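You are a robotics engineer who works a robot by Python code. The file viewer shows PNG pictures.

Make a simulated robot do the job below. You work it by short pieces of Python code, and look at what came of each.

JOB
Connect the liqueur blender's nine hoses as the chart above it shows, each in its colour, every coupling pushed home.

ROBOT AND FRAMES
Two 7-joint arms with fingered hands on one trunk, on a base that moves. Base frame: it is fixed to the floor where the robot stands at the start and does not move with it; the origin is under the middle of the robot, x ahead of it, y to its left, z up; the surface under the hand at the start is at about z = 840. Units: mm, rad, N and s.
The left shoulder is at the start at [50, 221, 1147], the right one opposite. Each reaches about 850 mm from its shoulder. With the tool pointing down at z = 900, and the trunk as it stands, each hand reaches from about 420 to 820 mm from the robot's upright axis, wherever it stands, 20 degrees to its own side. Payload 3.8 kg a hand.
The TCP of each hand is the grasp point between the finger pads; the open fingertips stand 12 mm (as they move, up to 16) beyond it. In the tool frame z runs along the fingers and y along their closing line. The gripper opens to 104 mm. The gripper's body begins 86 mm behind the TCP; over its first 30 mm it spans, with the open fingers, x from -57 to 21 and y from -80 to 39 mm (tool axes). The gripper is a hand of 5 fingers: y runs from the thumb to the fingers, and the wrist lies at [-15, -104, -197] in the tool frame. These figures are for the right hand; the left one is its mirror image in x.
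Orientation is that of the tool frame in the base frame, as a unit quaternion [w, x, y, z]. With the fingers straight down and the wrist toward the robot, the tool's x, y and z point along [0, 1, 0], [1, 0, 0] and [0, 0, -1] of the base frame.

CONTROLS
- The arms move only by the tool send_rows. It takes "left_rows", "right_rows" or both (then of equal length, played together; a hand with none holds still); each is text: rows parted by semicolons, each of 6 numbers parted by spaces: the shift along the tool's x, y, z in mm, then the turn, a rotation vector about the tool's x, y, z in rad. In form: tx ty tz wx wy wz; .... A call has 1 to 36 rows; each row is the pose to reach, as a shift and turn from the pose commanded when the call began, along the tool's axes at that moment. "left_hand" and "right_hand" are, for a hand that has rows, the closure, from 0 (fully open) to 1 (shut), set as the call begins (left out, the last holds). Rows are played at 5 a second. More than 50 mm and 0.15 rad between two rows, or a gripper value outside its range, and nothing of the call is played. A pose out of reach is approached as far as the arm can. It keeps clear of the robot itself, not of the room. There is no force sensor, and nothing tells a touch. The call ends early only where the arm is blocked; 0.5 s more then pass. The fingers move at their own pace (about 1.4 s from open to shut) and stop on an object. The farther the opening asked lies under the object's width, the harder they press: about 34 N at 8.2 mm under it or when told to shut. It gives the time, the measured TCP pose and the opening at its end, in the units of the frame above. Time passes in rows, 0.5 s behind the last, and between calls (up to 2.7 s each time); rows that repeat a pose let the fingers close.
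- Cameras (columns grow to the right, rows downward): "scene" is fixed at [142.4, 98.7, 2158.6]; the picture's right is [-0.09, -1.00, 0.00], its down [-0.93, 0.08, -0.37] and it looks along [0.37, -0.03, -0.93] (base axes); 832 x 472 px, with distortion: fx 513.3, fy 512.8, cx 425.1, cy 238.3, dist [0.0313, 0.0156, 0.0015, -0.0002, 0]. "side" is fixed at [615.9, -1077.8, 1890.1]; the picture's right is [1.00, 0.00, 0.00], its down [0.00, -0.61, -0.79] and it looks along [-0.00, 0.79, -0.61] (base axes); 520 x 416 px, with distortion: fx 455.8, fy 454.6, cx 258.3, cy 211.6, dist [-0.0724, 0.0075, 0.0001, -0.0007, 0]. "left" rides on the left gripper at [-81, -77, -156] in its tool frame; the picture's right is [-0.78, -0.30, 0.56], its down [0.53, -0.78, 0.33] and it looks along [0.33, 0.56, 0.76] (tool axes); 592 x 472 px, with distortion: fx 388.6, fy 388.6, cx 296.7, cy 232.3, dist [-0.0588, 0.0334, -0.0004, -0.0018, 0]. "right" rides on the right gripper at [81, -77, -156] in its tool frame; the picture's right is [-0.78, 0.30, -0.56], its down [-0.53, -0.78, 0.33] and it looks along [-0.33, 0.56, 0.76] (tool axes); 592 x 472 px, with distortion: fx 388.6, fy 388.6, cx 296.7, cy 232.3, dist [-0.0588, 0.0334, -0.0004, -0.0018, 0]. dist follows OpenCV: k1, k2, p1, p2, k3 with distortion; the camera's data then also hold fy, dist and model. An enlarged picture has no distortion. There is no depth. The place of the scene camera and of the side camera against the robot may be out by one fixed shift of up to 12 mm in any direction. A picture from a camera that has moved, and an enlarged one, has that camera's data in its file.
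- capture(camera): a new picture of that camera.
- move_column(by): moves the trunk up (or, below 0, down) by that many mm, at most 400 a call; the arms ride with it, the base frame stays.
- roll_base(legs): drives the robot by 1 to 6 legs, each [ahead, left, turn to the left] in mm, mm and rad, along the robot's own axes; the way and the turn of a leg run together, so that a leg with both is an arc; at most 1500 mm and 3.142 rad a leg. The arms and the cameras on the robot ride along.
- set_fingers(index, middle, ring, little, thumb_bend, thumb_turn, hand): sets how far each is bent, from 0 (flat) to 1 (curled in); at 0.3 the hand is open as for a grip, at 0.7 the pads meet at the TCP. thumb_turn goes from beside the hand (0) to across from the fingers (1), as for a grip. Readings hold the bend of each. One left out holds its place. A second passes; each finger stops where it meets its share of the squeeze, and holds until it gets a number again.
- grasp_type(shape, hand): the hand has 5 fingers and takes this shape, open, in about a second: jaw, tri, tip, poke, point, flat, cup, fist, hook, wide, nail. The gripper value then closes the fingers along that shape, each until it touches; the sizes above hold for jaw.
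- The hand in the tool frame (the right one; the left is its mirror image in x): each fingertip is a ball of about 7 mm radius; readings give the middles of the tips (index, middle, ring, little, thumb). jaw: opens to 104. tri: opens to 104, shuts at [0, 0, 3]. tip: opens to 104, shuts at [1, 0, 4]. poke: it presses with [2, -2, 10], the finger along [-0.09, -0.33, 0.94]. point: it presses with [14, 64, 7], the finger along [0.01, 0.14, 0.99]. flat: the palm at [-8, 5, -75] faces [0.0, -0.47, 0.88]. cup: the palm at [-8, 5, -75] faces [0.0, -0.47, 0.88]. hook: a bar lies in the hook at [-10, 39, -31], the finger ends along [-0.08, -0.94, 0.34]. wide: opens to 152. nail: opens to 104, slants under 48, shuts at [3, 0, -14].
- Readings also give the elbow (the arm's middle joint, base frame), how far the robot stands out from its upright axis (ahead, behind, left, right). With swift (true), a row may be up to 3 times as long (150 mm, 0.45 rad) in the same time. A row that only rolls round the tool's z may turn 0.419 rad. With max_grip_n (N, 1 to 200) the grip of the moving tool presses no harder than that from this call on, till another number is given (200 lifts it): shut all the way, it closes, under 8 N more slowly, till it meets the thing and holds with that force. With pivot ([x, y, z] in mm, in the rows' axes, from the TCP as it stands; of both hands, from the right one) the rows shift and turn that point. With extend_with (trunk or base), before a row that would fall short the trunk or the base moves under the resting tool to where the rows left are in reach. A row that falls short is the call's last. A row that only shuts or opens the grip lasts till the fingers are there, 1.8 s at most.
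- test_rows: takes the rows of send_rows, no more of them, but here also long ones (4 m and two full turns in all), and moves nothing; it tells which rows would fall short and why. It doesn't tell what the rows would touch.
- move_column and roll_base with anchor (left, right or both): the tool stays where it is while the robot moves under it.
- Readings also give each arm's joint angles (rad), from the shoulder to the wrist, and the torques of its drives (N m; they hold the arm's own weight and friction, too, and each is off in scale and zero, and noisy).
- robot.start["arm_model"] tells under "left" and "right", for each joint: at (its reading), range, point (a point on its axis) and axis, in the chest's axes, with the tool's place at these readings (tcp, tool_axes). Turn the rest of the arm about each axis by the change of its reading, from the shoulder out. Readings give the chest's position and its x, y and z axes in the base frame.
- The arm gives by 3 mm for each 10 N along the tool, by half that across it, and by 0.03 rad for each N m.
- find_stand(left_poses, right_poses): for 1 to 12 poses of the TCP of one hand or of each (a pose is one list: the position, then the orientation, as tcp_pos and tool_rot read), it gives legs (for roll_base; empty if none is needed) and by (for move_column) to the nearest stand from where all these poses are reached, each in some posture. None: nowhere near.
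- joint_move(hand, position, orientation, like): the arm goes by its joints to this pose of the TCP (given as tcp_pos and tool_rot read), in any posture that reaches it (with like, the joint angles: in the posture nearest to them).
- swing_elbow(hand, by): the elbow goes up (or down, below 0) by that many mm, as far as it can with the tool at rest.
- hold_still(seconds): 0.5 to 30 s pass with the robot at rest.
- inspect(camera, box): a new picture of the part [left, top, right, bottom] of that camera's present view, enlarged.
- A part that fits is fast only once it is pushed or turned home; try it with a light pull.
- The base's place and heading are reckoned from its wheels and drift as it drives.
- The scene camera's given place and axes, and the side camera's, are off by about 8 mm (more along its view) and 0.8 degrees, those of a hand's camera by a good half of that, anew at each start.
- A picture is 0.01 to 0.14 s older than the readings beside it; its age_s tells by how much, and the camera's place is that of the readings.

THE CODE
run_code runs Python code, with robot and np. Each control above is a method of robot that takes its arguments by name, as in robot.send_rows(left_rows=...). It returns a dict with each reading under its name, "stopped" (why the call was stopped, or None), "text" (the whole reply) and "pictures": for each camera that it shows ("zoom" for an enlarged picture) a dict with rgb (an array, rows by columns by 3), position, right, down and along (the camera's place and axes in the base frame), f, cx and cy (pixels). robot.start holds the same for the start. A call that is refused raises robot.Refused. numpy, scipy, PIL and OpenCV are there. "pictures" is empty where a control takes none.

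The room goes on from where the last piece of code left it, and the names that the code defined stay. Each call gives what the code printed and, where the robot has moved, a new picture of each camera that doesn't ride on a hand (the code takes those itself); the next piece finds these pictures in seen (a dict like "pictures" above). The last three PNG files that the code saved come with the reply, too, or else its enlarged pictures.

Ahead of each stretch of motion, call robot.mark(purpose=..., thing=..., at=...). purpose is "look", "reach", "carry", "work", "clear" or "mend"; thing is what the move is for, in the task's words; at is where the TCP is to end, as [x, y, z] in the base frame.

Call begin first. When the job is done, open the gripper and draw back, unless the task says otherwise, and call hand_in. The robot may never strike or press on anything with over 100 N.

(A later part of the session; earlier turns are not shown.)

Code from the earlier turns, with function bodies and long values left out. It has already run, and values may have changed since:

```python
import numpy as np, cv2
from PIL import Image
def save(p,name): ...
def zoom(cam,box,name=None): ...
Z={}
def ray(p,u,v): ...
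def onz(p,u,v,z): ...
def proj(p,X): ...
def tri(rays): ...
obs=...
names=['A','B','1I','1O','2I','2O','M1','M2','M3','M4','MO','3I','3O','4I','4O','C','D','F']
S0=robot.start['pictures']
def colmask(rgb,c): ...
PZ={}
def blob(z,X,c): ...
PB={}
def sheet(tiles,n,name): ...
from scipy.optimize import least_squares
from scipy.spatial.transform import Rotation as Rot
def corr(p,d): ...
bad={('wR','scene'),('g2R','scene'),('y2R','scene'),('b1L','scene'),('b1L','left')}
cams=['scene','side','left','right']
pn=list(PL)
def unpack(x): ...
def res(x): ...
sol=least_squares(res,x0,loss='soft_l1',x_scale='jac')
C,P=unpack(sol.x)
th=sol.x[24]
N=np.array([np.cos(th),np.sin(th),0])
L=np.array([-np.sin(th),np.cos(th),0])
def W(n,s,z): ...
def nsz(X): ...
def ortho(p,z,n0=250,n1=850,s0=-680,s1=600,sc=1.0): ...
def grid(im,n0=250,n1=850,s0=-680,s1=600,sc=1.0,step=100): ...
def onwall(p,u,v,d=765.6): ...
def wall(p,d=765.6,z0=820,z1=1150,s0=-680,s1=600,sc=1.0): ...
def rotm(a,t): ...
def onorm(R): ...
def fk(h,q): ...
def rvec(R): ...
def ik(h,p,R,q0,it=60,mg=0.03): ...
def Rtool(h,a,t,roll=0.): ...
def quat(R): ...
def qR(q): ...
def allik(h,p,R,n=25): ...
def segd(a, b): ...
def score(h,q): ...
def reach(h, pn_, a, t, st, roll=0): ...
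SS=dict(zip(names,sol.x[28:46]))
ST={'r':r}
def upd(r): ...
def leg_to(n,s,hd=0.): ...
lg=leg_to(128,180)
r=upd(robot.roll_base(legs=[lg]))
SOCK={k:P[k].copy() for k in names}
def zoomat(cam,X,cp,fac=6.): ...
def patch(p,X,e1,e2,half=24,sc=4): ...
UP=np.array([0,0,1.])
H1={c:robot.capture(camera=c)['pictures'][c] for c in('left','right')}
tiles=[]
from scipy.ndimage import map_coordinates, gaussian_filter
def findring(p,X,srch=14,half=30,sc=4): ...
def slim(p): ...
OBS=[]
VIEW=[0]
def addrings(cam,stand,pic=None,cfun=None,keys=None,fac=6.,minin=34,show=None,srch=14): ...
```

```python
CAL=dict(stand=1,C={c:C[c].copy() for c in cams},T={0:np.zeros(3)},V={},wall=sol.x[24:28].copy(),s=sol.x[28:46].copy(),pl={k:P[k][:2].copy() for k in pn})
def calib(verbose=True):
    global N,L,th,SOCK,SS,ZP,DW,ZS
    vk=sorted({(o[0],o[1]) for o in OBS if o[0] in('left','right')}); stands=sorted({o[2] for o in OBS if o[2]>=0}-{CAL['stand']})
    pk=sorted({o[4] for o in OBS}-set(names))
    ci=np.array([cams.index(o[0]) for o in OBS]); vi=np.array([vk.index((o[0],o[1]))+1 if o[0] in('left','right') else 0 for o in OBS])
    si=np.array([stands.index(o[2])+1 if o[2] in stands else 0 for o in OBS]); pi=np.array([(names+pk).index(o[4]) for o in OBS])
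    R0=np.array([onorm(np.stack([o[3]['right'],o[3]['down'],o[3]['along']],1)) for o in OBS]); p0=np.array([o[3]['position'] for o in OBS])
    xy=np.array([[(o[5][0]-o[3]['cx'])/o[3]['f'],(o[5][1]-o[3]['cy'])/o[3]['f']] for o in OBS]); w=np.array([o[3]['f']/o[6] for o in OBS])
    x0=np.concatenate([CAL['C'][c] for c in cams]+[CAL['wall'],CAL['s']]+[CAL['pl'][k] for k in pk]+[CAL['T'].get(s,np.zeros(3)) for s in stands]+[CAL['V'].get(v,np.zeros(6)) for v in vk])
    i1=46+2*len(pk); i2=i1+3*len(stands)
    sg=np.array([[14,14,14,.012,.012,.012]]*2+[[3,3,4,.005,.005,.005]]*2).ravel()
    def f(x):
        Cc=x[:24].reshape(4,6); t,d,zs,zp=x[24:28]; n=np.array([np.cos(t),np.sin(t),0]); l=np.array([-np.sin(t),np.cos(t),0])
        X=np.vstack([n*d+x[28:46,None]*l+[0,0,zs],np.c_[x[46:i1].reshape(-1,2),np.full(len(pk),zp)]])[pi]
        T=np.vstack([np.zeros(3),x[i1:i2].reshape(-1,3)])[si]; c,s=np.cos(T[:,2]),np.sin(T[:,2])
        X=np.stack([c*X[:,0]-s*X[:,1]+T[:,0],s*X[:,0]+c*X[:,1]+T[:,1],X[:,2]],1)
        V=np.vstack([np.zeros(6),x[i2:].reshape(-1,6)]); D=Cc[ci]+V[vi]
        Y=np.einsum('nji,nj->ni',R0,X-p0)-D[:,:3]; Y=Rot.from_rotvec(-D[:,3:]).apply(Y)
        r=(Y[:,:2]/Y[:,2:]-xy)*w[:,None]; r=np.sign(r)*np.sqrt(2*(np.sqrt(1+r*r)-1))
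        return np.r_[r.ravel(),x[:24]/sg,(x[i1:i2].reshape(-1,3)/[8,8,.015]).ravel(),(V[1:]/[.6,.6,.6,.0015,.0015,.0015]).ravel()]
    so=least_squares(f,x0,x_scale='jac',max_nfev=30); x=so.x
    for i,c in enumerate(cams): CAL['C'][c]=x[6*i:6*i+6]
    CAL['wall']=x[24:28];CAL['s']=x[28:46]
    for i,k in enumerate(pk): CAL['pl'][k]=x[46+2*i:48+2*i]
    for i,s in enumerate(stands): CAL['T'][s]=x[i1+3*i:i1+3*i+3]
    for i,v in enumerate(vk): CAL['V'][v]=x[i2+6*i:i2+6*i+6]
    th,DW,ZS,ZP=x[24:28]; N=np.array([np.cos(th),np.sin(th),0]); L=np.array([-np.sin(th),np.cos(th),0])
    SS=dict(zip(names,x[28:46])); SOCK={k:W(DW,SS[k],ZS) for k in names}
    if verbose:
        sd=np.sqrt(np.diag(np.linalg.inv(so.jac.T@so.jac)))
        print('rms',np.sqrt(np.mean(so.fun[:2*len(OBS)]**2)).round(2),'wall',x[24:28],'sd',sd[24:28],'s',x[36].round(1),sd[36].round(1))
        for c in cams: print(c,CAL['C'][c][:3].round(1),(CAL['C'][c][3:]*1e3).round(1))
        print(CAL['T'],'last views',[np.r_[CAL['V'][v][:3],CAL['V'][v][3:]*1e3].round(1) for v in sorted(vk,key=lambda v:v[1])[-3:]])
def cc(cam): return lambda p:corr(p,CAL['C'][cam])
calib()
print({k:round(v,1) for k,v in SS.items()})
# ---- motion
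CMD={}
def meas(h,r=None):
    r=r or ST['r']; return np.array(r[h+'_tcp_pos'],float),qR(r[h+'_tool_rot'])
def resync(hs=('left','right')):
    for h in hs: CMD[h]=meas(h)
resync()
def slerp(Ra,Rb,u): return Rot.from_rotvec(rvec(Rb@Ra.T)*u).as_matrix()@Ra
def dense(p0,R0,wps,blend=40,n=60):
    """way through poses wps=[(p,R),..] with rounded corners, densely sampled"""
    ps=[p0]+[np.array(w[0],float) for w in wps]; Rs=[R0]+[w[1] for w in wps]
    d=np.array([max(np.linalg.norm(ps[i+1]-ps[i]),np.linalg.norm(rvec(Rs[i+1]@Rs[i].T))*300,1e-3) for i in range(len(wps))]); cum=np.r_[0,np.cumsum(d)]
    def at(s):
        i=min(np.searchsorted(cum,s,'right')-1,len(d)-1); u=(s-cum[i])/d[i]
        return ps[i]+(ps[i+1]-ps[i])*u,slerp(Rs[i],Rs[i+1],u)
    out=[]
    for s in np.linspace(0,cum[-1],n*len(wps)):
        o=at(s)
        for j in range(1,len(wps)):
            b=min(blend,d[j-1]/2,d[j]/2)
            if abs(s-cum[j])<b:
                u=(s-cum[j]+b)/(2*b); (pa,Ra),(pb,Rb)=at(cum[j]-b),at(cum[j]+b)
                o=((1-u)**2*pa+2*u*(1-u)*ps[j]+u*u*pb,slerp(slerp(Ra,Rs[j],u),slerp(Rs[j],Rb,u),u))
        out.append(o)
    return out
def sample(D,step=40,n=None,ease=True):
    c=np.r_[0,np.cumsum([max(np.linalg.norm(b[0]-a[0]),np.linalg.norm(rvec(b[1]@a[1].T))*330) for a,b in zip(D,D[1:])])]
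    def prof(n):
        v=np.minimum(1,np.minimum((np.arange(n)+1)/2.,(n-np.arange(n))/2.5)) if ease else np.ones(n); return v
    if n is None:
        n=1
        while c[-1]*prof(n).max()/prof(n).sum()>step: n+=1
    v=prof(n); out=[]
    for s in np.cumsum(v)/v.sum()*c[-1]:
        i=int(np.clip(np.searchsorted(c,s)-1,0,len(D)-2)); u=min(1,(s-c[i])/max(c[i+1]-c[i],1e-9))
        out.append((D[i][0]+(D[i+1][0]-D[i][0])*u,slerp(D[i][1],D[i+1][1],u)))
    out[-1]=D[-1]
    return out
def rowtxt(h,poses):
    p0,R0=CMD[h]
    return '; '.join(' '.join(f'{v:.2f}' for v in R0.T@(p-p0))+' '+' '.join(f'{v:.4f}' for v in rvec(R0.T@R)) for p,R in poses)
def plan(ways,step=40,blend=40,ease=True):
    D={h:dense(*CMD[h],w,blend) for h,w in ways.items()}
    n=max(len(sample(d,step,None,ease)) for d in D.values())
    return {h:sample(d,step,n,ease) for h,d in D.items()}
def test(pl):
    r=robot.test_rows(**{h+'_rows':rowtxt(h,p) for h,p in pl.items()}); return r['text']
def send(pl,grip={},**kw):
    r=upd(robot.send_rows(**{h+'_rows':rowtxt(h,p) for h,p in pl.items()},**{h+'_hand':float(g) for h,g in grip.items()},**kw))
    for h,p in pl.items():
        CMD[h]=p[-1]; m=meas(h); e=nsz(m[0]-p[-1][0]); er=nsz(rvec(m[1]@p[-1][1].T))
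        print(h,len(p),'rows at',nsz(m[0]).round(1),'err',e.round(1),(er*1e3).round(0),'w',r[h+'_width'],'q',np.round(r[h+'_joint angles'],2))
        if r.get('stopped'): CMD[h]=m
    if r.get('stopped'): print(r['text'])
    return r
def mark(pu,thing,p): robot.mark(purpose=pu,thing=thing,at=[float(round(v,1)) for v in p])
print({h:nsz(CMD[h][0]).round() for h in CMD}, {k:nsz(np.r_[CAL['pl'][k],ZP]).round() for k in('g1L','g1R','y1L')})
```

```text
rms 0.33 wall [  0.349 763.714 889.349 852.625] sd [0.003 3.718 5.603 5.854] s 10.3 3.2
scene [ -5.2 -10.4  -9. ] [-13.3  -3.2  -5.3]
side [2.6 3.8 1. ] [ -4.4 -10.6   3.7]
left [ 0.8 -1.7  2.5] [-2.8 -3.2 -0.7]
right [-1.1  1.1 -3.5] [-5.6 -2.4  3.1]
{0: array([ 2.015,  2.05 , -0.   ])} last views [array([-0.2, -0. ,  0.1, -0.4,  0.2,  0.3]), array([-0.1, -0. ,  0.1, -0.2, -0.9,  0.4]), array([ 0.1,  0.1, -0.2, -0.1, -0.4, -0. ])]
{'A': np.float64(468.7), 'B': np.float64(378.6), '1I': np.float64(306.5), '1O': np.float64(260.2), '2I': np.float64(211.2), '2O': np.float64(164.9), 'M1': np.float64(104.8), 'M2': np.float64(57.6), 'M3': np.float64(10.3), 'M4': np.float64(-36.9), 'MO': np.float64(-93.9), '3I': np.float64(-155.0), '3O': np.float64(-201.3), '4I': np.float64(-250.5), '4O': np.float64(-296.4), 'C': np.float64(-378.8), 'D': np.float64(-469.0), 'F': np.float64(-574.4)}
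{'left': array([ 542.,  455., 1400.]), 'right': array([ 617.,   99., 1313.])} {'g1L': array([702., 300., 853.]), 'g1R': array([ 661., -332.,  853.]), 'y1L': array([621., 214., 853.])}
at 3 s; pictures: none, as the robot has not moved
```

```python
DIM=dict(R=9.3,Lb=28.,rp=3.8,Lp=16.)
def frame(a,phi=0):
    a=a/np.linalg.norm(a); e1=np.cross(UP,a); e1/=np.linalg.norm(e1); e2=np.cross(a,e1)
    return a,e1*np.cos(phi)+e2*np.sin(phi),-e1*np.sin(phi)+e2*np.cos(phi)
def axis(yaw,pit): return np.cos(pit)*(np.cos(yaw)*N+np.sin(yaw)*L)+np.sin(pit)*UP
AN6=np.arange(6)*np.pi/3
def verts(x,dim=None):
    dim=dim or DIM; a,e1,e2=frame(axis(x[3],x[4]),x[5]); c=W(*x[:3])
    ring=dim['R']*(np.cos(AN6)[:,None]*e1+np.sin(AN6)[:,None]*e2)
    return np.vstack([c+ring+a*dim['Lb']/2,c+ring-a*dim['Lb']/2]),c,a
def pinpts(x,o,dim=None):
    dim=dim or DIM; a=axis(x[3],x[4]); c=W(*x[:3]); v=c+a*22-o; v/=np.linalg.norm(v); e=np.cross(a,v); e/=np.linalg.norm(e); g=np.cross(e,a)
    if (c-o)@a>0: t0=min(11,2+9*abs(v@a)/np.sqrt(1-(v@a)**2)*.6)
    else: t0=2
    ts=dim['Lb']/2+np.linspace(t0,dim['Lp']-2.5,7); A=[c+a*t+s*e*dim['rp'] for s in(1,-1) for t in ts]; B=[p+s*e for s,p in zip([1]*7+[-1]*7,A)]
    sg=np.sign(g@v)*(-1 if (c-o)@a>0 else 1); tip=c+a*(dim['Lb']/2+dim['Lp']); out=a-(a@v)*v; out/=np.linalg.norm(out); rr=dim['rp']-1.5
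    for t in(-.5,0,.5):
        q=c+a*(dim['Lb']/2+dim['Lp']-1.5)+rr*(np.sin(t)*e+np.cos(t)*g*np.sign(g@out+1e-9))+1.5*out; A.append(q);B.append(q+out)
    return np.array(A),np.array(B)
def soft(rgb,c):
    f=gaussian_filter(rgb.astype(float),(.8,.8,0))+4; s=f.sum(2); r,g,b=f[...,0]/s,f[...,1]/s,f[...,2]/s
    if c=='g': m=(g-r+.02)/.14
    if c=='b': m=(b-r+.06)/.16
    if c=='r': m=(r-g-.33)/.10*0+((f[...,0]-f[...,1])/f[...,0]-.60)/.12
    if c=='y': m=np.minimum(((f[...,1]-f[...,2])/f[...,0]-.47)/.10,(f[...,1]/f[...,0]-.55)/.08)
    if c=='w': m=np.minimum((f[...,2]/f[...,0]-.52)/.12,(s/3-95)/20)
    return np.clip(m,-1,1)
def fitplug(views,col,x0,sig,usepin=True,prior=None,rounds=(5,3,1.8,1.2),dim=None,wts=None):
    """x: n,s,z,yaw,pitch,roll; views: corrected pictures"""
    x=np.array(x0,float); x0=x.copy(); sig=np.array(sig,float); pre=[]
    for p in views:
        f=gaussian_filter(p['rgb'].astype(float),(1,1,0)); pre.append((soft(p['rgb'],col),f))
    for Wd in rounds:
        M=[]
        for vi,(p,(sm,f)) in enumerate(zip(views,pre)):
            V,c,a=verts(x,dim); uv=proj(p,V); sc=np.linalg.norm(np.diff(proj(p,[c,c+np.cross(a,c-p['position'])/np.linalg.norm(np.cross(a,c-p['position']))]),axis=0))
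            sgm=max(.6/sc,.12)*(1 if wts is None else wts[vi]); hull=cv2.convexHull(uv.astype(np.float32),returnPoints=False).ravel(); cen=uv.mean(0); ds=np.arange(-Wd-1,Wd+1.01,.1)*sc; k=8
            for i,j in zip(hull,np.roll(hull,1)):
                e=uv[j]-uv[i]; ln=np.linalg.norm(e); nr=np.array([e[1],-e[0]])/ln
                if nr@(uv[i]-cen)<0: nr=-nr
                m=int(ln/sc/2)
                for u in (np.arange(m)+.5)/max(m,1):
                    q=uv[i]+e*u; pts=q+ds[:,None]*nr
                    if pts.min()<0 or pts[:,0].max()>sm.shape[1]-1 or pts[:,1].max()>sm.shape[0]-1: continue
                    pr=map_coordinates(sm,[pts[:,1],pts[:,0]],order=1); cs=np.r_[0,np.cumsum(pr)]
                    ii=np.arange(k,len(pr)-k); st=((cs[ii]-cs[ii-k])-(cs[ii+k]-cs[ii]))/k
                    b=np.argmax(st-.02*np.abs(ds[ii])/sc)
                    if st[b]<.7 or b in(0,len(ii)-1): continue
                    i0=ii[b]; cp=np.stack([map_coordinates(f[...,ch],[pts[:,1],pts[:,0]],order=1) for ch in range(3)],1)
                    ou=cp[min(i0+k,len(cp)-1)]
                    if (ou.max()-ou.min())/(ou.max()+1)<.33 and col!='w': continue   # grey finger or steel in front
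                    gr=np.linalg.norm(np.gradient(cp,axis=0),axis=1); lo=max(i0-5,1); i1=lo+np.argmax(gr[lo:i0+5])
                    M.append((vi,0,i,j,u,pts[i1],nr,sc*sgm))
            if usepin and Wd<=3:
                A,B=pinpts(x,p['position'],dim); ua,ub=proj(p,A),proj(p,B); ds=np.arange(-min(Wd,1.6),min(Wd,1.6)+.01,.1)*sc
                for i in range(len(A)):
                    nr=(ub[i]-ua[i])/np.linalg.norm(ub[i]-ua[i]); pts=ua[i]+ds[:,None]*nr
                    if pts.min()<0 or pts[:,0].max()>sm.shape[1]-1 or pts[:,1].max()>sm.shape[0]-1: continue
                    cp=np.stack([map_coordinates(f[...,ch],[pts[:,1],pts[:,0]],order=1) for ch in range(3)],1)
                    gr=np.linalg.norm(np.gradient(cp,axis=0),axis=1); b=np.argmax(gr*(1+.1*ds/sc))
                    if gr[b]<2.0 or b in(0,len(ds)-1): continue
                    M.append((vi,1,i,0,0,pts[b],nr,sc*sgm*1.3))
        def rs(x):
            V,c,a=verts(x,dim); U=[proj(p,V) for p in views]; UP_=[proj(p,pinpts(x,p['position'],dim)[0]) for p in views] if usepin else None
            r=np.array([((U[vi][i]*(1-u)+U[vi][j]*u if ty==0 else UP_[vi][i])-q)@nr/s for vi,ty,i,j,u,q,nr,s in M])
            r=np.sign(r)*np.sqrt(4*np.log1p(r*r/4))*.6 if Wd<4 else np.sign(r)*np.sqrt(2*(np.sqrt(1+r*r)-1))*.6
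            return np.r_[r,(x-x0)/sig,prior(x) if prior else []]
        so=least_squares(rs,x,x_scale=[1,1,1,.05,.05,.2],max_nfev=25); x=so.x
    sd=np.sqrt(np.diag(np.linalg.inv(so.jac.T@so.jac)))
    tiles=[]
    for vi,p in enumerate(views):
        V,c,a=verts(x,dim); uv=proj(p,V); A,_=pinpts(x,p['position'],dim); ua=proj(p,A); cen=proj(p,c+a*10)[0]
        sc=np.linalg.norm(np.diff(proj(p,[c,c+p['right']]),axis=0)); k=4.4/sc
        t=cv2.warpAffine(p['rgb'],np.array([[k,0,200-cen[0]*k],[0,k,170-cen[1]*k]]),(400,340),flags=cv2.INTER_CUBIC); T=lambda q:((np.array(q)-cen)*k+[200,170])
        cv2.polylines(t,[(cv2.convexHull(T(uv).astype(np.float32))*8).astype(np.int32)],True,(255,0,255),1,cv2.LINE_AA,3)
        for q in ua: cv2.circle(t,tuple((T(q)*8).astype(int)),8,(255,0,255),-1,cv2.LINE_AA,3)
        for m in M:
            if m[0]==vi: cv2.circle(t,tuple((T(m[5])*8).astype(int)),7,(0,255,255),-1,cv2.LINE_AA,3)
        tiles.append(t)
    return x,sd,tiles,float(np.sqrt(np.mean(so.fun[:len(M)]**2))),len(M)
def views_of(X,cs,fac={}):
    out=[]
    for c in cs:
        pic=S0[c] if c in('scene','side') else robot.capture(camera=c)['pictures'][c]
        f=6. if c in('scene','side') else float(np.clip(np.linalg.norm(X-pic['position'])/60,2.5,6))
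        z=zoomat(c,X,cc(c)(pic),fac.get(c,f))
        if z is not None: out.append(cc(c)(z))
    return out
def show(x,sd=None): return f"n {x[0]:.1f} s {x[1]:.1f} z {x[2]:.1f} yaw {np.degrees(x[3]):.1f} pit {np.degrees(x[4]):.1f} roll {np.degrees(x[5]):.0f}"+('' if sd is None else f" sd {sd[:3].round(2)} {np.degrees(sd[3:]).round(1)}")
X=np.r_[CAL['pl']['g1L'],ZP]
vs=views_of(X,['scene','side','right','left'])
x,sd,tl,rms,nm=fitplug(vs,'g',[*nsz(X),np.pi/2,0,0],[5,5,2,.3,.03,.1]); print(show(x,sd),rms,nm); sheet(tl,4,'a.png')
```

```text
n 704.9 s 299.8 z 847.4 yaw 86.0 pit -1.2 roll -1 sd [0.08 0.06 0.23] [0.2 0.6 0.9] 0.7968419620812195 189
at 3 s; pictures: a.png
```

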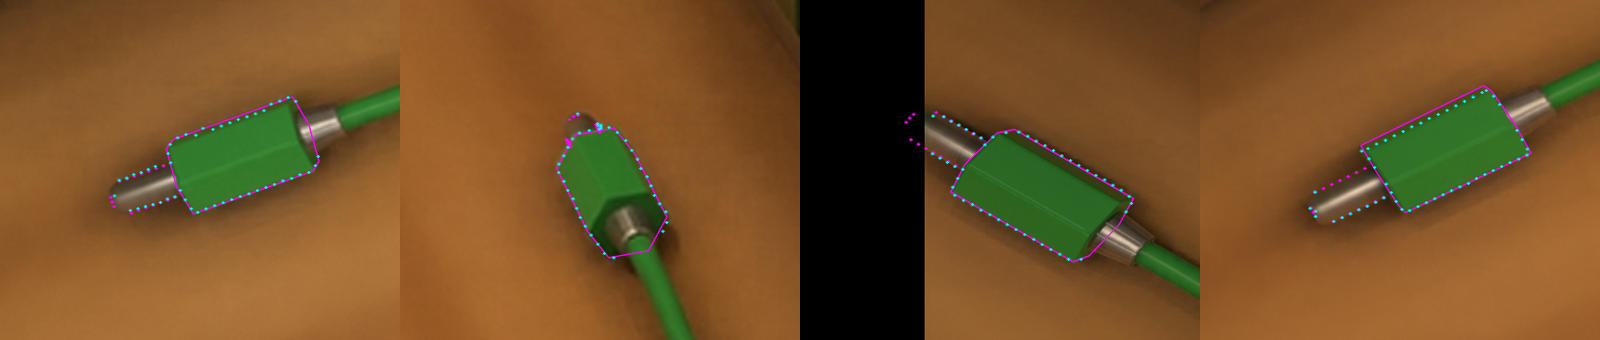

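```python
TILT=np.radians(25)
XP=x.copy()
a=axis(x[3],0); Rg=Rtool('right',a,TILT)
pre=W(688,x[1]-5,925)
pl=plan({'right':[(W(672,x[1]-25,1020),Rg),(pre,Rg)]},step=45,blend=80)
print(test(pl))
mark('reach','green hose coupling',pre)
r=send(pl,{'right':0.66}); print(r['right_fingertips'],r['right_bend'])
H2=robot.capture(camera='right')['pictures']['right']; save(H2,'a.png')
zoomat('side',pre+UP*50,cc('side')(S0['side']),4); save(zoomat('side',pre+UP*50,cc('side')(S0['side']),5),'b.png')
```

```text
every row is in reach
right fingertips at the last pose, as now bent (base frame): [[601.0, 530.0, 924.0], [550.0, 485.0, 964.0], [552.0, 467.0, 965.0], [554.0, 454.0, 966.0], [488.0, 497.0, 924.0]]
right 12 rows at [688.  294.8 923.8] err [-0.   0.1 -1.2] [-4. -1. -1.] w 36.5 q [ 1.52  0.31 -1.5   1.62  0.78 -1.12  1.64]
[[0.5, 24.6, 4.5], [-8.7, -3.5, -46.7], [-24.5, -6.9, -55.4], [-37.9, -8.4, -62.0], [0.3, -25.8, 3.2]] [0.56, 0.93, 0.95, 0.96, 0.56, 1.0]
at 7 s; pictures: scene, side, a.png, b.png
```

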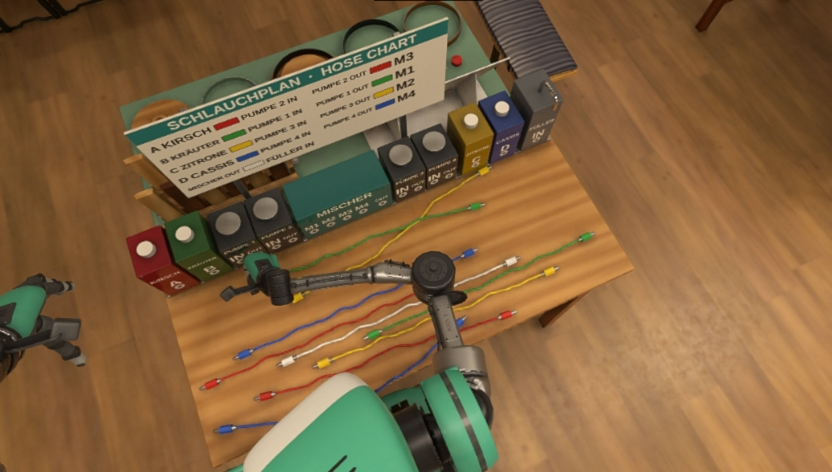

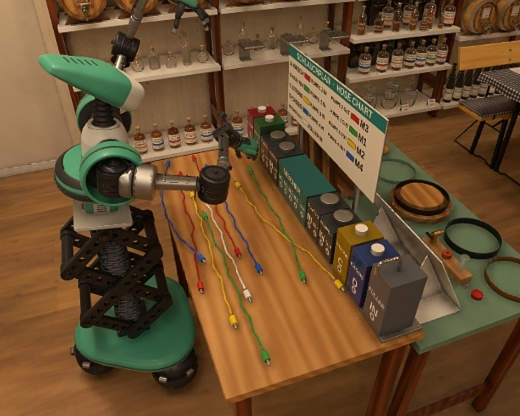

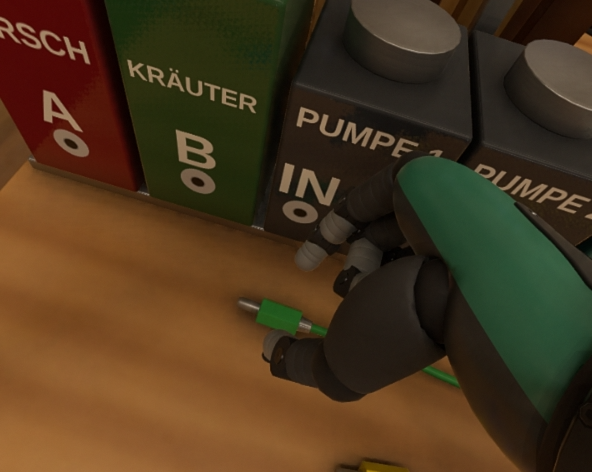

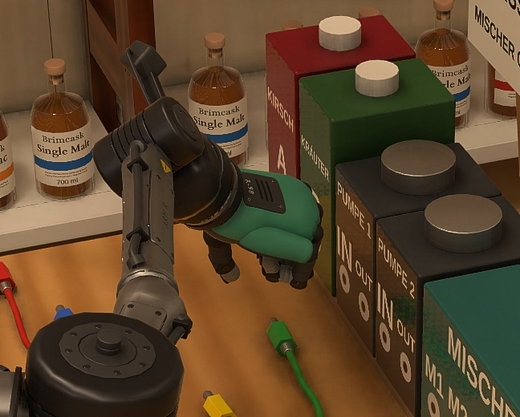

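```python
o=addrings('right',1,cfun=cc('right'),fac=4,show='b.png'); print({k:(np.round(f['off'],1),f['inl'],round(f['r'],2)) for k,f in o.items()})
def addplug(name,cam,vid,x,col,stand=None):
    X=W(*x[:3]); pic=robot.capture(camera=cam)['pictures'][cam] if cam in('left','right') else S0[cam]
    z=zoomat(cam,X,cc(cam)(pic),4 if cam in('left','right') and np.linalg.norm(X-pic['position'])<400 else 6)
    x1,sd,tl,rms,nm=fitplug([cc(cam)(z)],col,x,[5,5,3,.2,.02,.05])
    OBS.append((cam,vid,(stand if stand is not None else CAL['stand']) if cam in('left','right') else -1,slim(z),name,proj(cc(cam)(z),W(*x1[:3]))[0],.6))
    print(cam,show(x1,sd),round(rms,2),nm); return tl[0]
tl=[addplug('g1L','right',VIEW[0],XP,'g'),addplug('g1L','scene',0,XP,'g') if False else None]
calib()
print(nsz(np.r_[CAL['pl']['g1L'],ZP]))
def totool(h,X,r=None):
    p,R=meas(h,r); return R.T@(X-p)
def ontoolx(h,pic,u,v,xv):
    p,R=meas(h); o,d=ray(pic,u,v); o=R.T@(o-p); d=R.T@d; return o+d*(xv-o[0])/d[0]
zf=cc('right')(zoom('right',[240,150,440,410])); p,R=meas('right'); im=zf['rgb'].copy()
for t in ST['r']['right_fingertips']:
    X=p+R@np.array(t); u,v=proj(zf,X)[0]; cv2.circle(im,(int(u),int(v)),int(7*zf['f']/((X-zf['position'])@zf['along'])),(0,255,255),1)
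Image.fromarray(im).save('a.png'); Image.fromarray(tl[0]).save('c.png')
```

```text
{'A': (array([-2.1,  1.5]), 48, np.float64(12.16)), 'B': (array([-1.4,  1.8]), 48, np.float64(12.17)), '1I': (array([-0.7,  1.9]), 48, np.float64(12.04))}
right n 705.8 s 298.8 z 847.8 yaw 85.8 pit -0.6 roll 5 sd [0.35 0.1  0.91] [0.4 0.9 0.8] 0.82 53
rms 0.32 wall [  0.348 764.811 888.021 851.266] sd [0.003 2.849 2.768 2.87 ] s 10.3 3.1
scene [ -5.1 -10.1  -8.9] [-12.7  -3.   -4.3]
side [ 2.5  4.7 -0.5] [-4.5 -9.9  4.5]
left [ 0.9 -1.9  3.4] [-1.9 -3.1 -0.1]
right [-1.7  1.9 -2.7] [-4.7 -1.4  4.8]
{0: array([ 2.056,  2.342, -0.   ])} last views [array([-0.1, -0. ,  0.1, -0.3, -0.9,  0.5]), array([ 0.1,  0.1, -0.1, -0.2, -0.4, -0.1]), array([-0.2,  0.1, -0.1, -0.1, -0.4,  0.5])]
[703.485 300.091 851.266]
at 7 s; pictures: b.png, a.png, c.png
```

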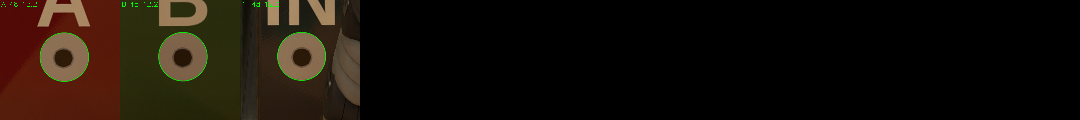

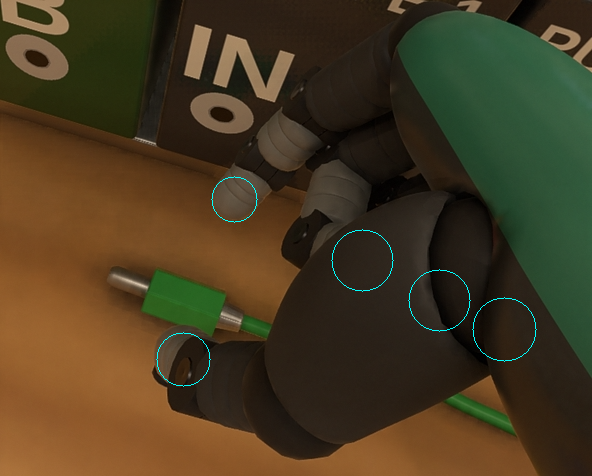

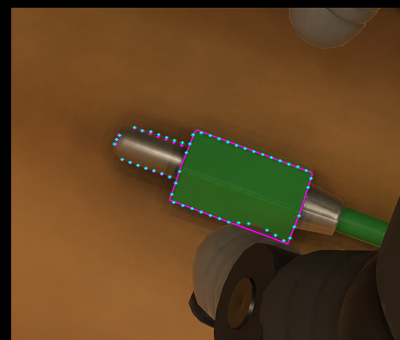

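```python
for nm,uv,xv in [('tip',(235,200),.5),('DIP',(258,162),4),('DIPout',(243,145),4),('PIP',(312,102),8),('PIPout',(300,80),8),('knuckle out',(420,5),16),('knuckle',(435,45),16),('midDIP',(305,238),-9),('midPIP',(350,160),-10),('thIP',(190,380),1),('thIP out',(175,408),1),('thMCP out',(290,457),2)]:
    print(nm,ontoolx('right',zf,*uv,xv).round(1))
vs=views_of(W(*XP[:3]),['right','side','left'])
x,sd,tl,rms,nm=fitplug(vs,'g',XP,[5,5,2,.3,.03,.1]); print(show(x,sd),rms,nm); sheet(tl,3,'a.png')
```

```text
tip [ 0.5 24.4  4.4]
DIP [ 4.  31.3 -8.4]
DIPout [ 4.  43.2  4.5]
PIP [  8.   38.3 -34. ]
PIPout [  8.   51.7 -24.4]
knuckle out [ 16.   37.4 -77.7]
knuckle [ 16.   21.2 -84.2]
midDIP [ -9.    9.4 -22. ]
midPIP [-10.   32.  -31.6]
thIP [  1.  -32.2  -4.9]
thIP out [  1.  -39.   -2.2]
thMCP out [  2.  -50.6 -51.1]
n 706.4 s 299.9 z 845.7 yaw 87.9 pit 2.2 roll -1 sd [0.12 0.06 0.28] [0.3 0.6 1.1] 1.1542372380317785 117
at 7 s; pictures: a.png
```

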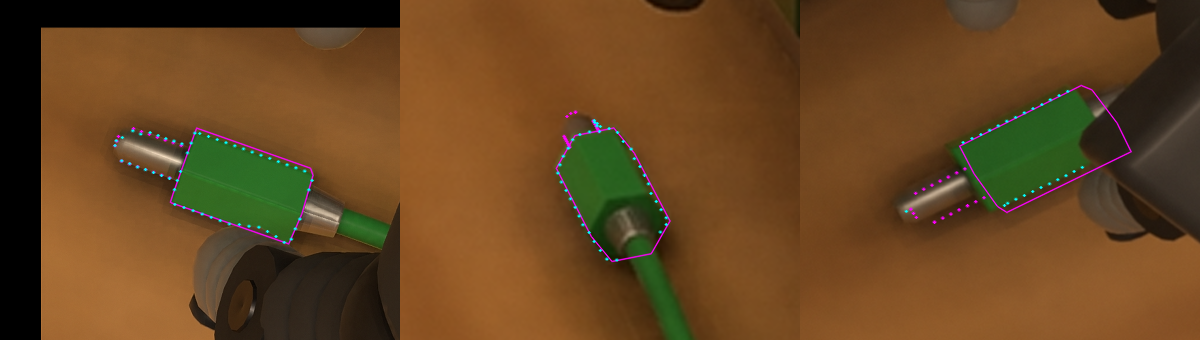

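```python
ZT=850.
def locate(h,col,x0,z=None,extra=(),name='a.png'):
    x0=np.array(x0,float); x0[2]=ZT if z is None else z; x0[4]=0; x0[5]=0
    vs=views_of(W(*x0[:3]),[h,*extra])
    x,sd,tl,rms,nm=fitplug(vs,col,x0,[6,6,.15 if not extra else 3,.3,.02,.08],rounds=(8,5,3,1.8,1.2)); print('plug',show(x,sd),round(rms,2),nm); sheet(tl,len(tl),name); return x
XP=locate('right','g',XP)
BALL=np.array([0,0,3.8])
def grasp_pose(h,x,back=1.,dz=0.,t=None,roll=0.):
    a=axis(x[3],0); R=Rtool(h,a,TILT if t is None else t,roll); return W(*x[:3])-a*back-R@BALL+UP*dz,R
pg,Rg=grasp_pose('right',XP)
mark('reach','green hose coupling',pg)
r=send(plan({'right':[(pg+UP*28,Rg),(pg,Rg)]},step=22,blend=14))
print(r['right_fingertips'],r['right_joint torques'])
save(zoom('right',[200,220,400,380]),'b.png')
```

```text
plug n 704.2 s 299.7 z 850.0 yaw 85.7 pit -0.8 roll 8 sd [0.08 0.11 0.15] [0.4 0.9 0.7] 0.92 53
right 5 rows at [705.2 297.3 855. ] err [1.1 0.2 1.6] [-5. -1. -1.] w 36.5 q [ 1.43  0.26 -1.56  1.48  0.68 -0.99  1.66]
[[0.5, 24.6, 4.5], [-8.7, -3.5, -46.7], [-24.5, -6.9, -55.4], [-37.9, -8.4, -62.0], [0.3, -25.8, 3.2]] [14.17, -1.26, 7.99, 2.26, -0.73, 0.42, 0.14]
at 8 s; pictures: scene, side, a.png, b.png
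```

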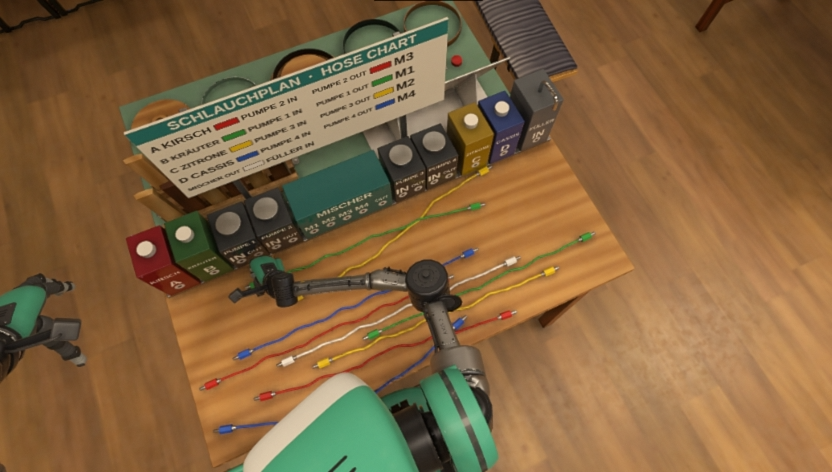

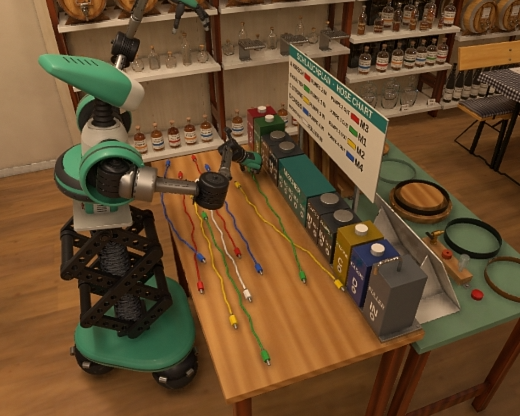

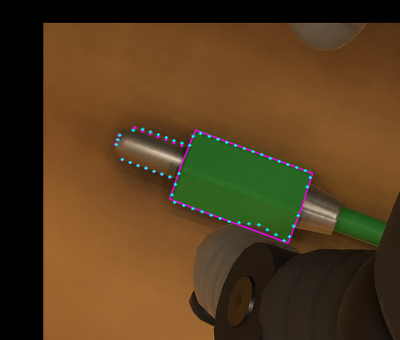

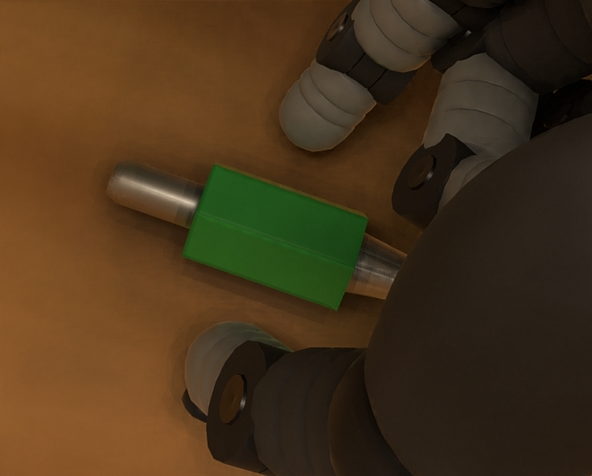

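```python
vpre=vs[0]; vnow=views_of(W(*XP[:3]),['right'])[0]
for Lb in (27,27.5,28,28.5):
  for R_ in (8.8,9.0,9.25):
    dm=dict(DIM,Lb=Lb,R=R_)
    o=[fitplug([v],'g',XP,[6,6,6,.3,.01,.02],usepin=False,dim=dm,rounds=(3,1.8,1.2)) for v in(vpre,vnow)]
    print(Lb,R_,[(show(q[0]),round(q[3],2)) for q in o])
x,sd,tl,rms,nm=fitplug([vpre,vnow],'g',XP,[6,6,6,.3,.02,.05]); print(show(x,sd),rms); sheet(tl,2,'a.png')
```

```text
27 8.8 [('n 701.4 s 300.1 z 857.3 yaw 86.8 pit -0.7 roll 8', 0.88), ('n 701.0 s 301.7 z 856.6 yaw 86.4 pit -0.7 roll 7', 0.73)]
27 9.0 [('n 701.8 s 300.1 z 856.1 yaw 86.7 pit -0.7 roll 8', 0.77), ('n 702.2 s 301.5 z 853.8 yaw 86.2 pit -0.7 roll 7', 0.34)]
27 9.25 [('n 702.9 s 300.0 z 853.2 yaw 86.4 pit -0.8 roll 7', 0.82), ('n 703.2 s 301.3 z 851.6 yaw 86.2 pit -0.8 roll 8', 0.48)]
27.5 8.8 [('n 703.4 s 299.9 z 852.8 yaw 86.6 pit -0.7 roll 8', 0.99), ('n 700.4 s 302.4 z 858.1 yaw 86.2 pit -0.7 roll 7', 0.86)]
27.5 9.0 [('n 703.0 s 299.9 z 853.1 yaw 86.8 pit -0.7 roll 8', 0.88), ('n 702.8 s 301.4 z 852.5 yaw 86.3 pit -0.7 roll 7', 0.67)]
27.5 9.25 [('n 703.8 s 299.9 z 850.8 yaw 86.6 pit -0.7 roll 7', 0.77), ('n 704.0 s 301.2 z 849.8 yaw 86.3 pit -0.8 roll 7', 0.22)]
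28 8.8 [('n 705.2 s 299.7 z 848.4 yaw 86.5 pit -0.7 roll 8', 1.07), ('n 699.9 s 300.9 z 859.0 yaw 86.3 pit -0.7 roll 7', 0.2)]
28 9.0 [('n 705.0 s 299.7 z 848.3 yaw 86.6 pit -0.7 roll 8', 0.98), ('n 701.8 s 301.0 z 854.6 yaw 86.3 pit -0.8 roll 7', 0.89)]
28 9.25 [('n 704.9 s 299.7 z 848.0 yaw 86.7 pit -0.7 roll 8', 0.79), ('n 704.7 s 301.1 z 848.3 yaw 86.3 pit -0.7 roll 7', 0.56)]
28.5 8.8 [('n 699.9 s 299.3 z 861.0 yaw 86.8 pit -0.7 roll 8', 0.81), ('n 700.2 s 303.0 z 858.4 yaw 86.3 pit -0.8 roll 7', 0.15)]
28.5 9.0 [('n 706.6 s 299.5 z 844.5 yaw 86.5 pit -0.7 roll 8', 1.08), ('n 701.8 s 302.5 z 854.8 yaw 86.2 pit -0.7 roll 7', 0.19)]
28.5 9.25 [('n 706.3 s 299.6 z 844.7 yaw 86.8 pit -0.6 roll 8', 0.91), ('n 704.2 s 300.8 z 849.2 yaw 86.3 pit -0.7 roll 7', 0.87)]
n 705.3 s 300.9 z 847.2 yaw 85.7 pit -1.1 roll 6 sd [0.2  0.09 0.46] [0.4 0.8 0.5] 0.9252899935473811
at 8 s; pictures: a.png
```

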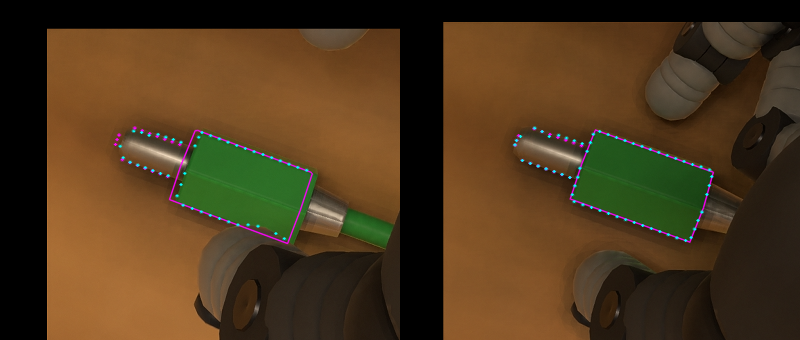

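```python
ZT=848.3; DIM['R']=9.35
pg2=CMD['right'][0]-UP*3+L*0.6
r=send({'right':[(pg2,Rg)]})
r=send({'right':[(pg2,Rg)]},{'right':1.0})
print(r['right_fingertips'],r['right_bend'],r['right_joint torques'])
save(zoom('right',[200,220,400,380]),'b.png')
```

```text
right 1 rows at [702.8 297.7 851.4] err [-1.2 -0.1  1. ] [-4.  0. -2.] w 37.1 q [ 1.42  0.26 -1.56  1.48  0.67 -0.99  1.66]
right 1 rows at [704.3 298.1 852.6] err [0.2 0.4 2.2] [-5.  2. -2.] w 16.3 q [ 1.42  0.26 -1.56  1.48  0.67 -0.99  1.66]
[[-0.1, 14.0, 4.3], [-8.7, -3.5, -46.7], [-24.5, -6.9, -55.4], [-37.9, -8.4, -62.0], [1.4, -17.4, 2.9]] [0.63, 0.93, 0.95, 0.96, 0.62, 1.0] [13.5, -0.66, 6.87, 1.83, -0.47, 0.12, -0.06]
at 10 s; pictures: scene, side, b.png
```

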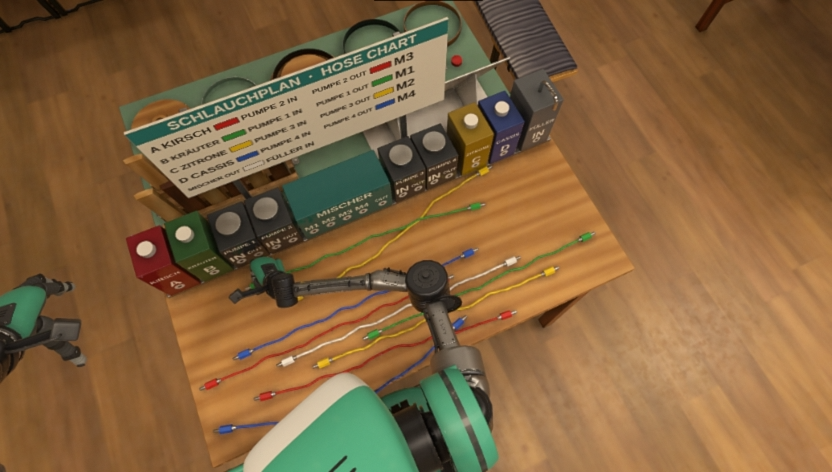

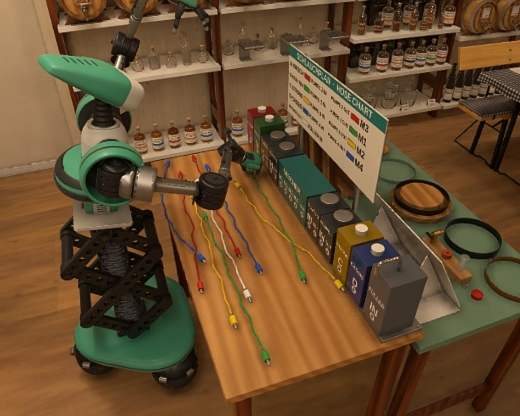

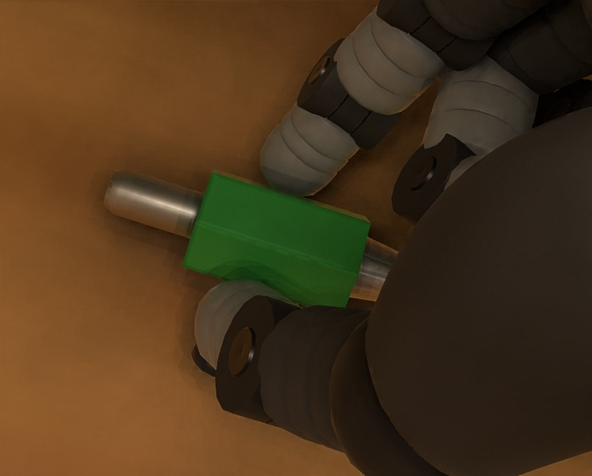

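```python
def inhand(h,x):
    p,R=meas(h); a,e1,e2=frame(axis(x[3],x[4]),x[5]); return dict(c=R.T@(W(*x[:3])-p),a=R.T@a,e=R.T@e1)
def plugx(h,G,pose=None):
    p,R=pose or meas(h); c=nsz(p+R@G['c']); aw=R@G['a']; a=nsz(aw); _,e1,e2=frame(aw); e=R@G['e']
    return np.array([*c,np.arctan2(a[1],a[0]),np.arcsin(a[2]),np.arctan2(e@e2,e@e1)])
def align(R,a_tool,a_want):
    a=R@a_tool; ax=np.cross(a,a_want); s=np.linalg.norm(ax)
    return R if s<1e-9 else rotm(ax/s,np.arctan2(s,a@a_want))@R
def ins_pose(h,G,k,gap,roll=0.,off=np.zeros(3)):
    """gap: pin tip before the face"""
    R=align(Rtool(h,N,TILT,roll),G['a'],N); return SOCK[k]+off-N*(gap+30)-R@G['c'],R
XG=locate('right','g',XP); G={'right':inhand('right',XG)}; print(G)
pi_,Ri=ins_pose('right',G['right'],'1O',12,np.radians(25))
p0,R0=CMD['right']
pl=plan({'right':[(p0+UP*30-N*3,R0),(pi_-N*22+UP*6+L*4,slerp(R0,Ri,.9)),(pi_,Ri)]},step=42,blend=25)
print(test(pl))
```

```text
plug n 701.8 s 302.0 z 848.3 yaw 88.1 pit 0.0 roll 1 sd [0.09 0.12 0.15] [0.5 0.9 0.9] 0.92 49
{'right': {'c': array([ 1.573, -2.717,  5.408]), 'a': array([ 0.907, -0.043,  0.418]), 'e': array([-0.033, -0.999, -0.031])}}
every row is in reach
right fingertips at the last pose, as now bent (base frame): [[594.0, 477.0, 882.0], [567.0, 466.0, 929.0], [549.0, 463.0, 931.0], [536.0, 459.0, 933.0], [586.0, 504.0, 897.0]]
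at 10 s; pictures: scene, side, a.png
```

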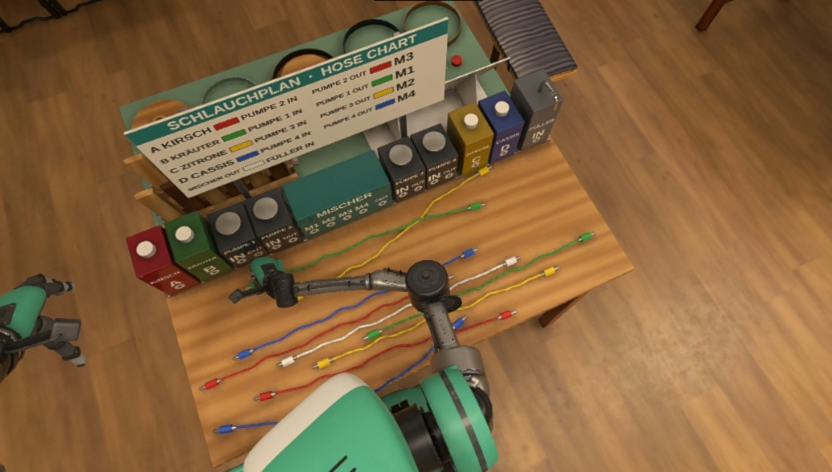

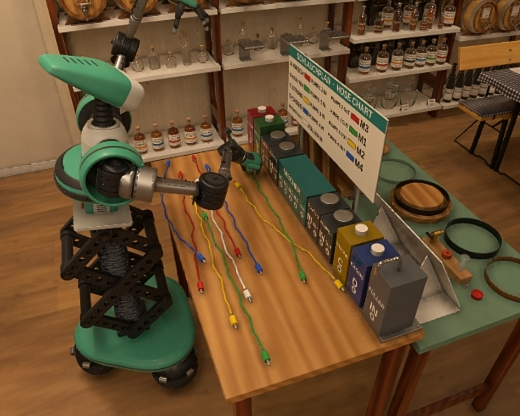

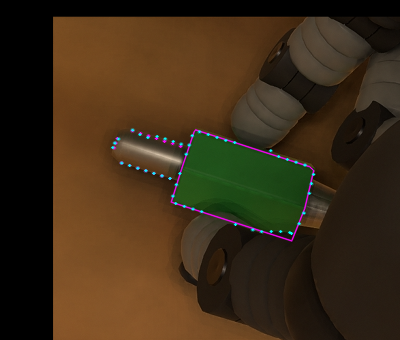

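```python
t=test({'right':pl['right']+[(pi_+N*36,Ri)]}); print(t[:60])
if t.startswith('every'):
    mark('carry','green hose to PUMPE 1 OUT',pi_)
    r=send(pl); print(r['right_fingertips'])
    save(robot.capture(camera='right')['pictures']['right'],'a.png')
    save(zoom('right',[150,180,370,356]),'b.png')
    save(zoomat('side',SOCK['1O']-N*20,cc('side')(S0['side'])),'c.png')
```

```text
every row is in reach
right fingertips at the last pose, as 
right 15 rows at [719.5 257.4 893.1] err [0.5 1.  2.3] [-5. -0.  2.] w 0.0 q [ 1.38 -0.05 -1.25  1.13  0.71 -1.78  2.85]
[[6.6, -22.7, -11.1], [-9.3, 2.2, -52.4], [-25.9, -5.1, -64.6], [-37.6, -5.4, -69.7], [-3.7, 15.6, -7.4]]
at 13 s; pictures: scene, side, a.png, b.png, c.png
```

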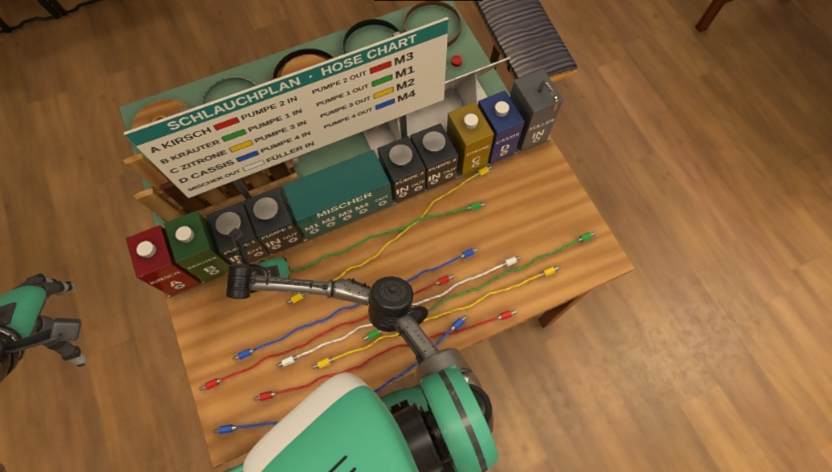

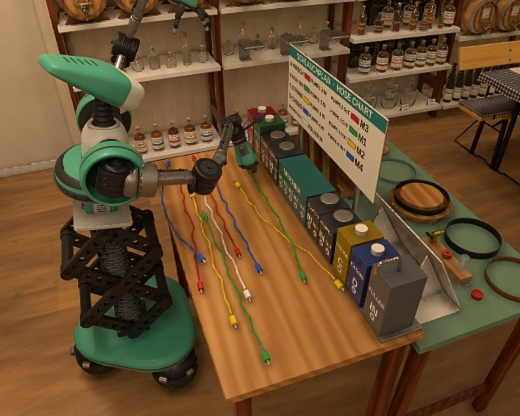

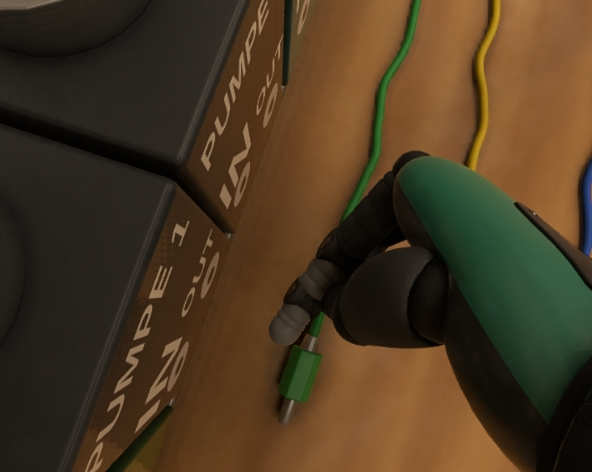

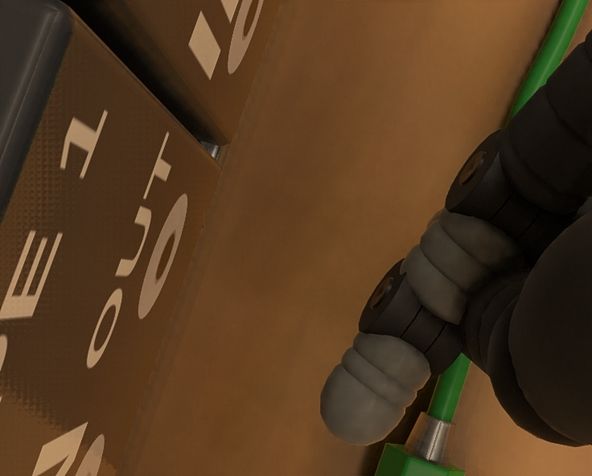

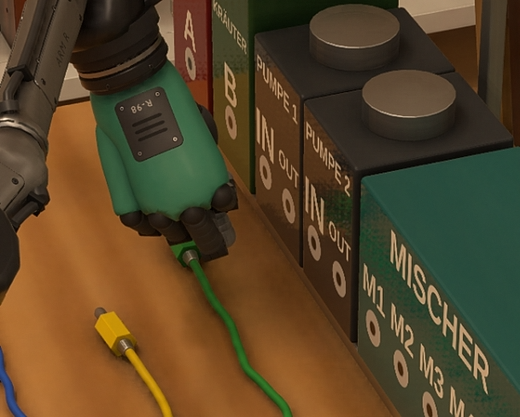

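```python
o=addrings('right',1,cfun=cc('right'),keys=['1I','1O','2I','2O'],fac=4,show='b.png',minin=28); print({k:(np.round(f['off'],1),f['inl'],round(f['r'],2)) for k,f in o.items()})
calib()
pic=cc('right')(robot.capture(camera='right')['pictures']['right'])
X=onz(pic,300,375,848.3); print(nsz(X))
vs=views_of(X,['right'])
x,sd,tl,rms,nm=fitplug(vs,'g',[*nsz(X),np.radians(86),0,0],[6,6,6,.3,.02,.05]); print(show(x,sd),rms,nm); sheet(tl,1,'a.png'); XP=x
for v in(vpre,vnow): print(show(fitplug([v],'g',XG,[6,6,6,.3,.02,.05],rounds=(8,5,3,1.8,1.2))[0]))
```

```text
{'1I': (array([0.6, 4. ]), 48, np.float64(12.14)), '1O': (array([1.1, 4.6]), 48, np.float64(12.08)), '2I': (array([1.8, 5.1]), 48, np.float64(12.04)), '2O': (array([2.7, 5.7]), 48, np.float64(11.99))}
rms 0.33 wall [  0.348 765.347 890.006 853.308] sd [0.003 1.139 2.064 2.132] s 10.8 1.9
scene [ -6.6 -10.8  -6.8] [-12.5  -2.9  -4.5]
side [3.3 2.5 3.4] [ -4.5 -10.    4.2]
left [ 0.8 -2.6  4. ] [-1.3 -3.3 -0.3]
right [-1.3  0.8 -2.5] [-4.6 -1.6  5.1]
{0: array([ 2.029,  1.349, -0.   ])} last views [array([ 0.1,  0.1, -0.1, -0.2, -0.4, -0.3]), array([ 0. , -0.1, -0.6,  0.4, -0.5,  0.1]), array([-0.2,  0.1,  0.6, -0.6, -0. ,  1.1])]
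[702.128 300.553 848.3  ]
n 702.6 s 299.1 z 849.4 yaw 88.5 pit 0.0 roll 1 sd [0.11 0.2  0.83] [0.2 0.7 1.9] 0.6492946212652873 55
n 705.5 s 299.5 z 846.8 yaw 86.1 pit 0.0 roll 6
n 705.8 s 300.8 z 846.7 yaw 86.4 pit 0.1 roll 2
at 13 s; pictures: b.png, a.png
```

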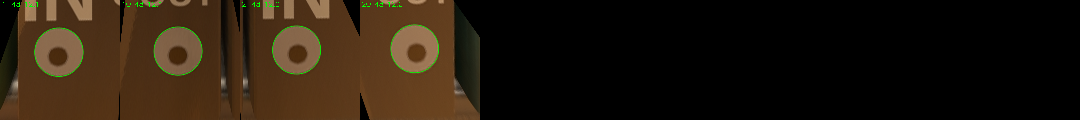

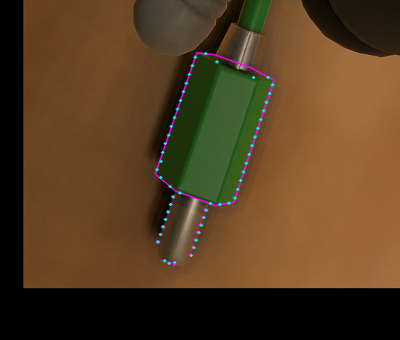

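```python
XP=np.array([703.,299.5,847.5,np.radians(88.3),0,0])
pg,Rg=grasp_pose('right',XP)
p0,R0=CMD['right']
mark('mend','green hose coupling',pg)
pl=plan({'right':[(p0-N*18+UP*8,slerp(R0,Rg,.15)),(pg+UP*40,Rg),(pg+UP*3,Rg)]},step=45,blend=20)
r=send(pl,{'right':0.68}); print(r['right_fingertips'],r['right_joint torques'])
vs=views_of(W(*XP[:3]),['right'])
x,sd,tl,rms,nm=fitplug(vs,'g',XP,[6,6,6,.3,.02,.05]); print(show(x,sd),rms,nm, inhand('right',x)); sheet(tl,1,'a.png')
```

```text
right 14 rows at [702.7 296.  855.3] err [-0.2 -0.9  1.4] [-2.  7.  4.] w 32.3 q [ 1.43  0.28 -1.56  1.48  0.71 -0.96  1.59]
[[0.0, 23.6, 4.2], [-8.4, -4.4, -46.9], [-25.5, -6.9, -54.9], [-35.5, -7.9, -61.8], [-0.6, -23.8, 2.6]] [13.8, -0.69, 8.33, 2.62, -0.7, 0.43, 0.1]
n 702.1 s 300.5 z 848.0 yaw 87.9 pit 0.0 roll 3 sd [0.27 0.1  0.63] [0.4 0.9 0.7] 0.5208692224861199 55 {'c': array([ 0.978, -0.704,  8.481]), 'a': array([0.907, 0.012, 0.421]), 'e': array([ 0.031, -0.999, -0.04 ])}
at 17 s; pictures: scene, side, a.png
```

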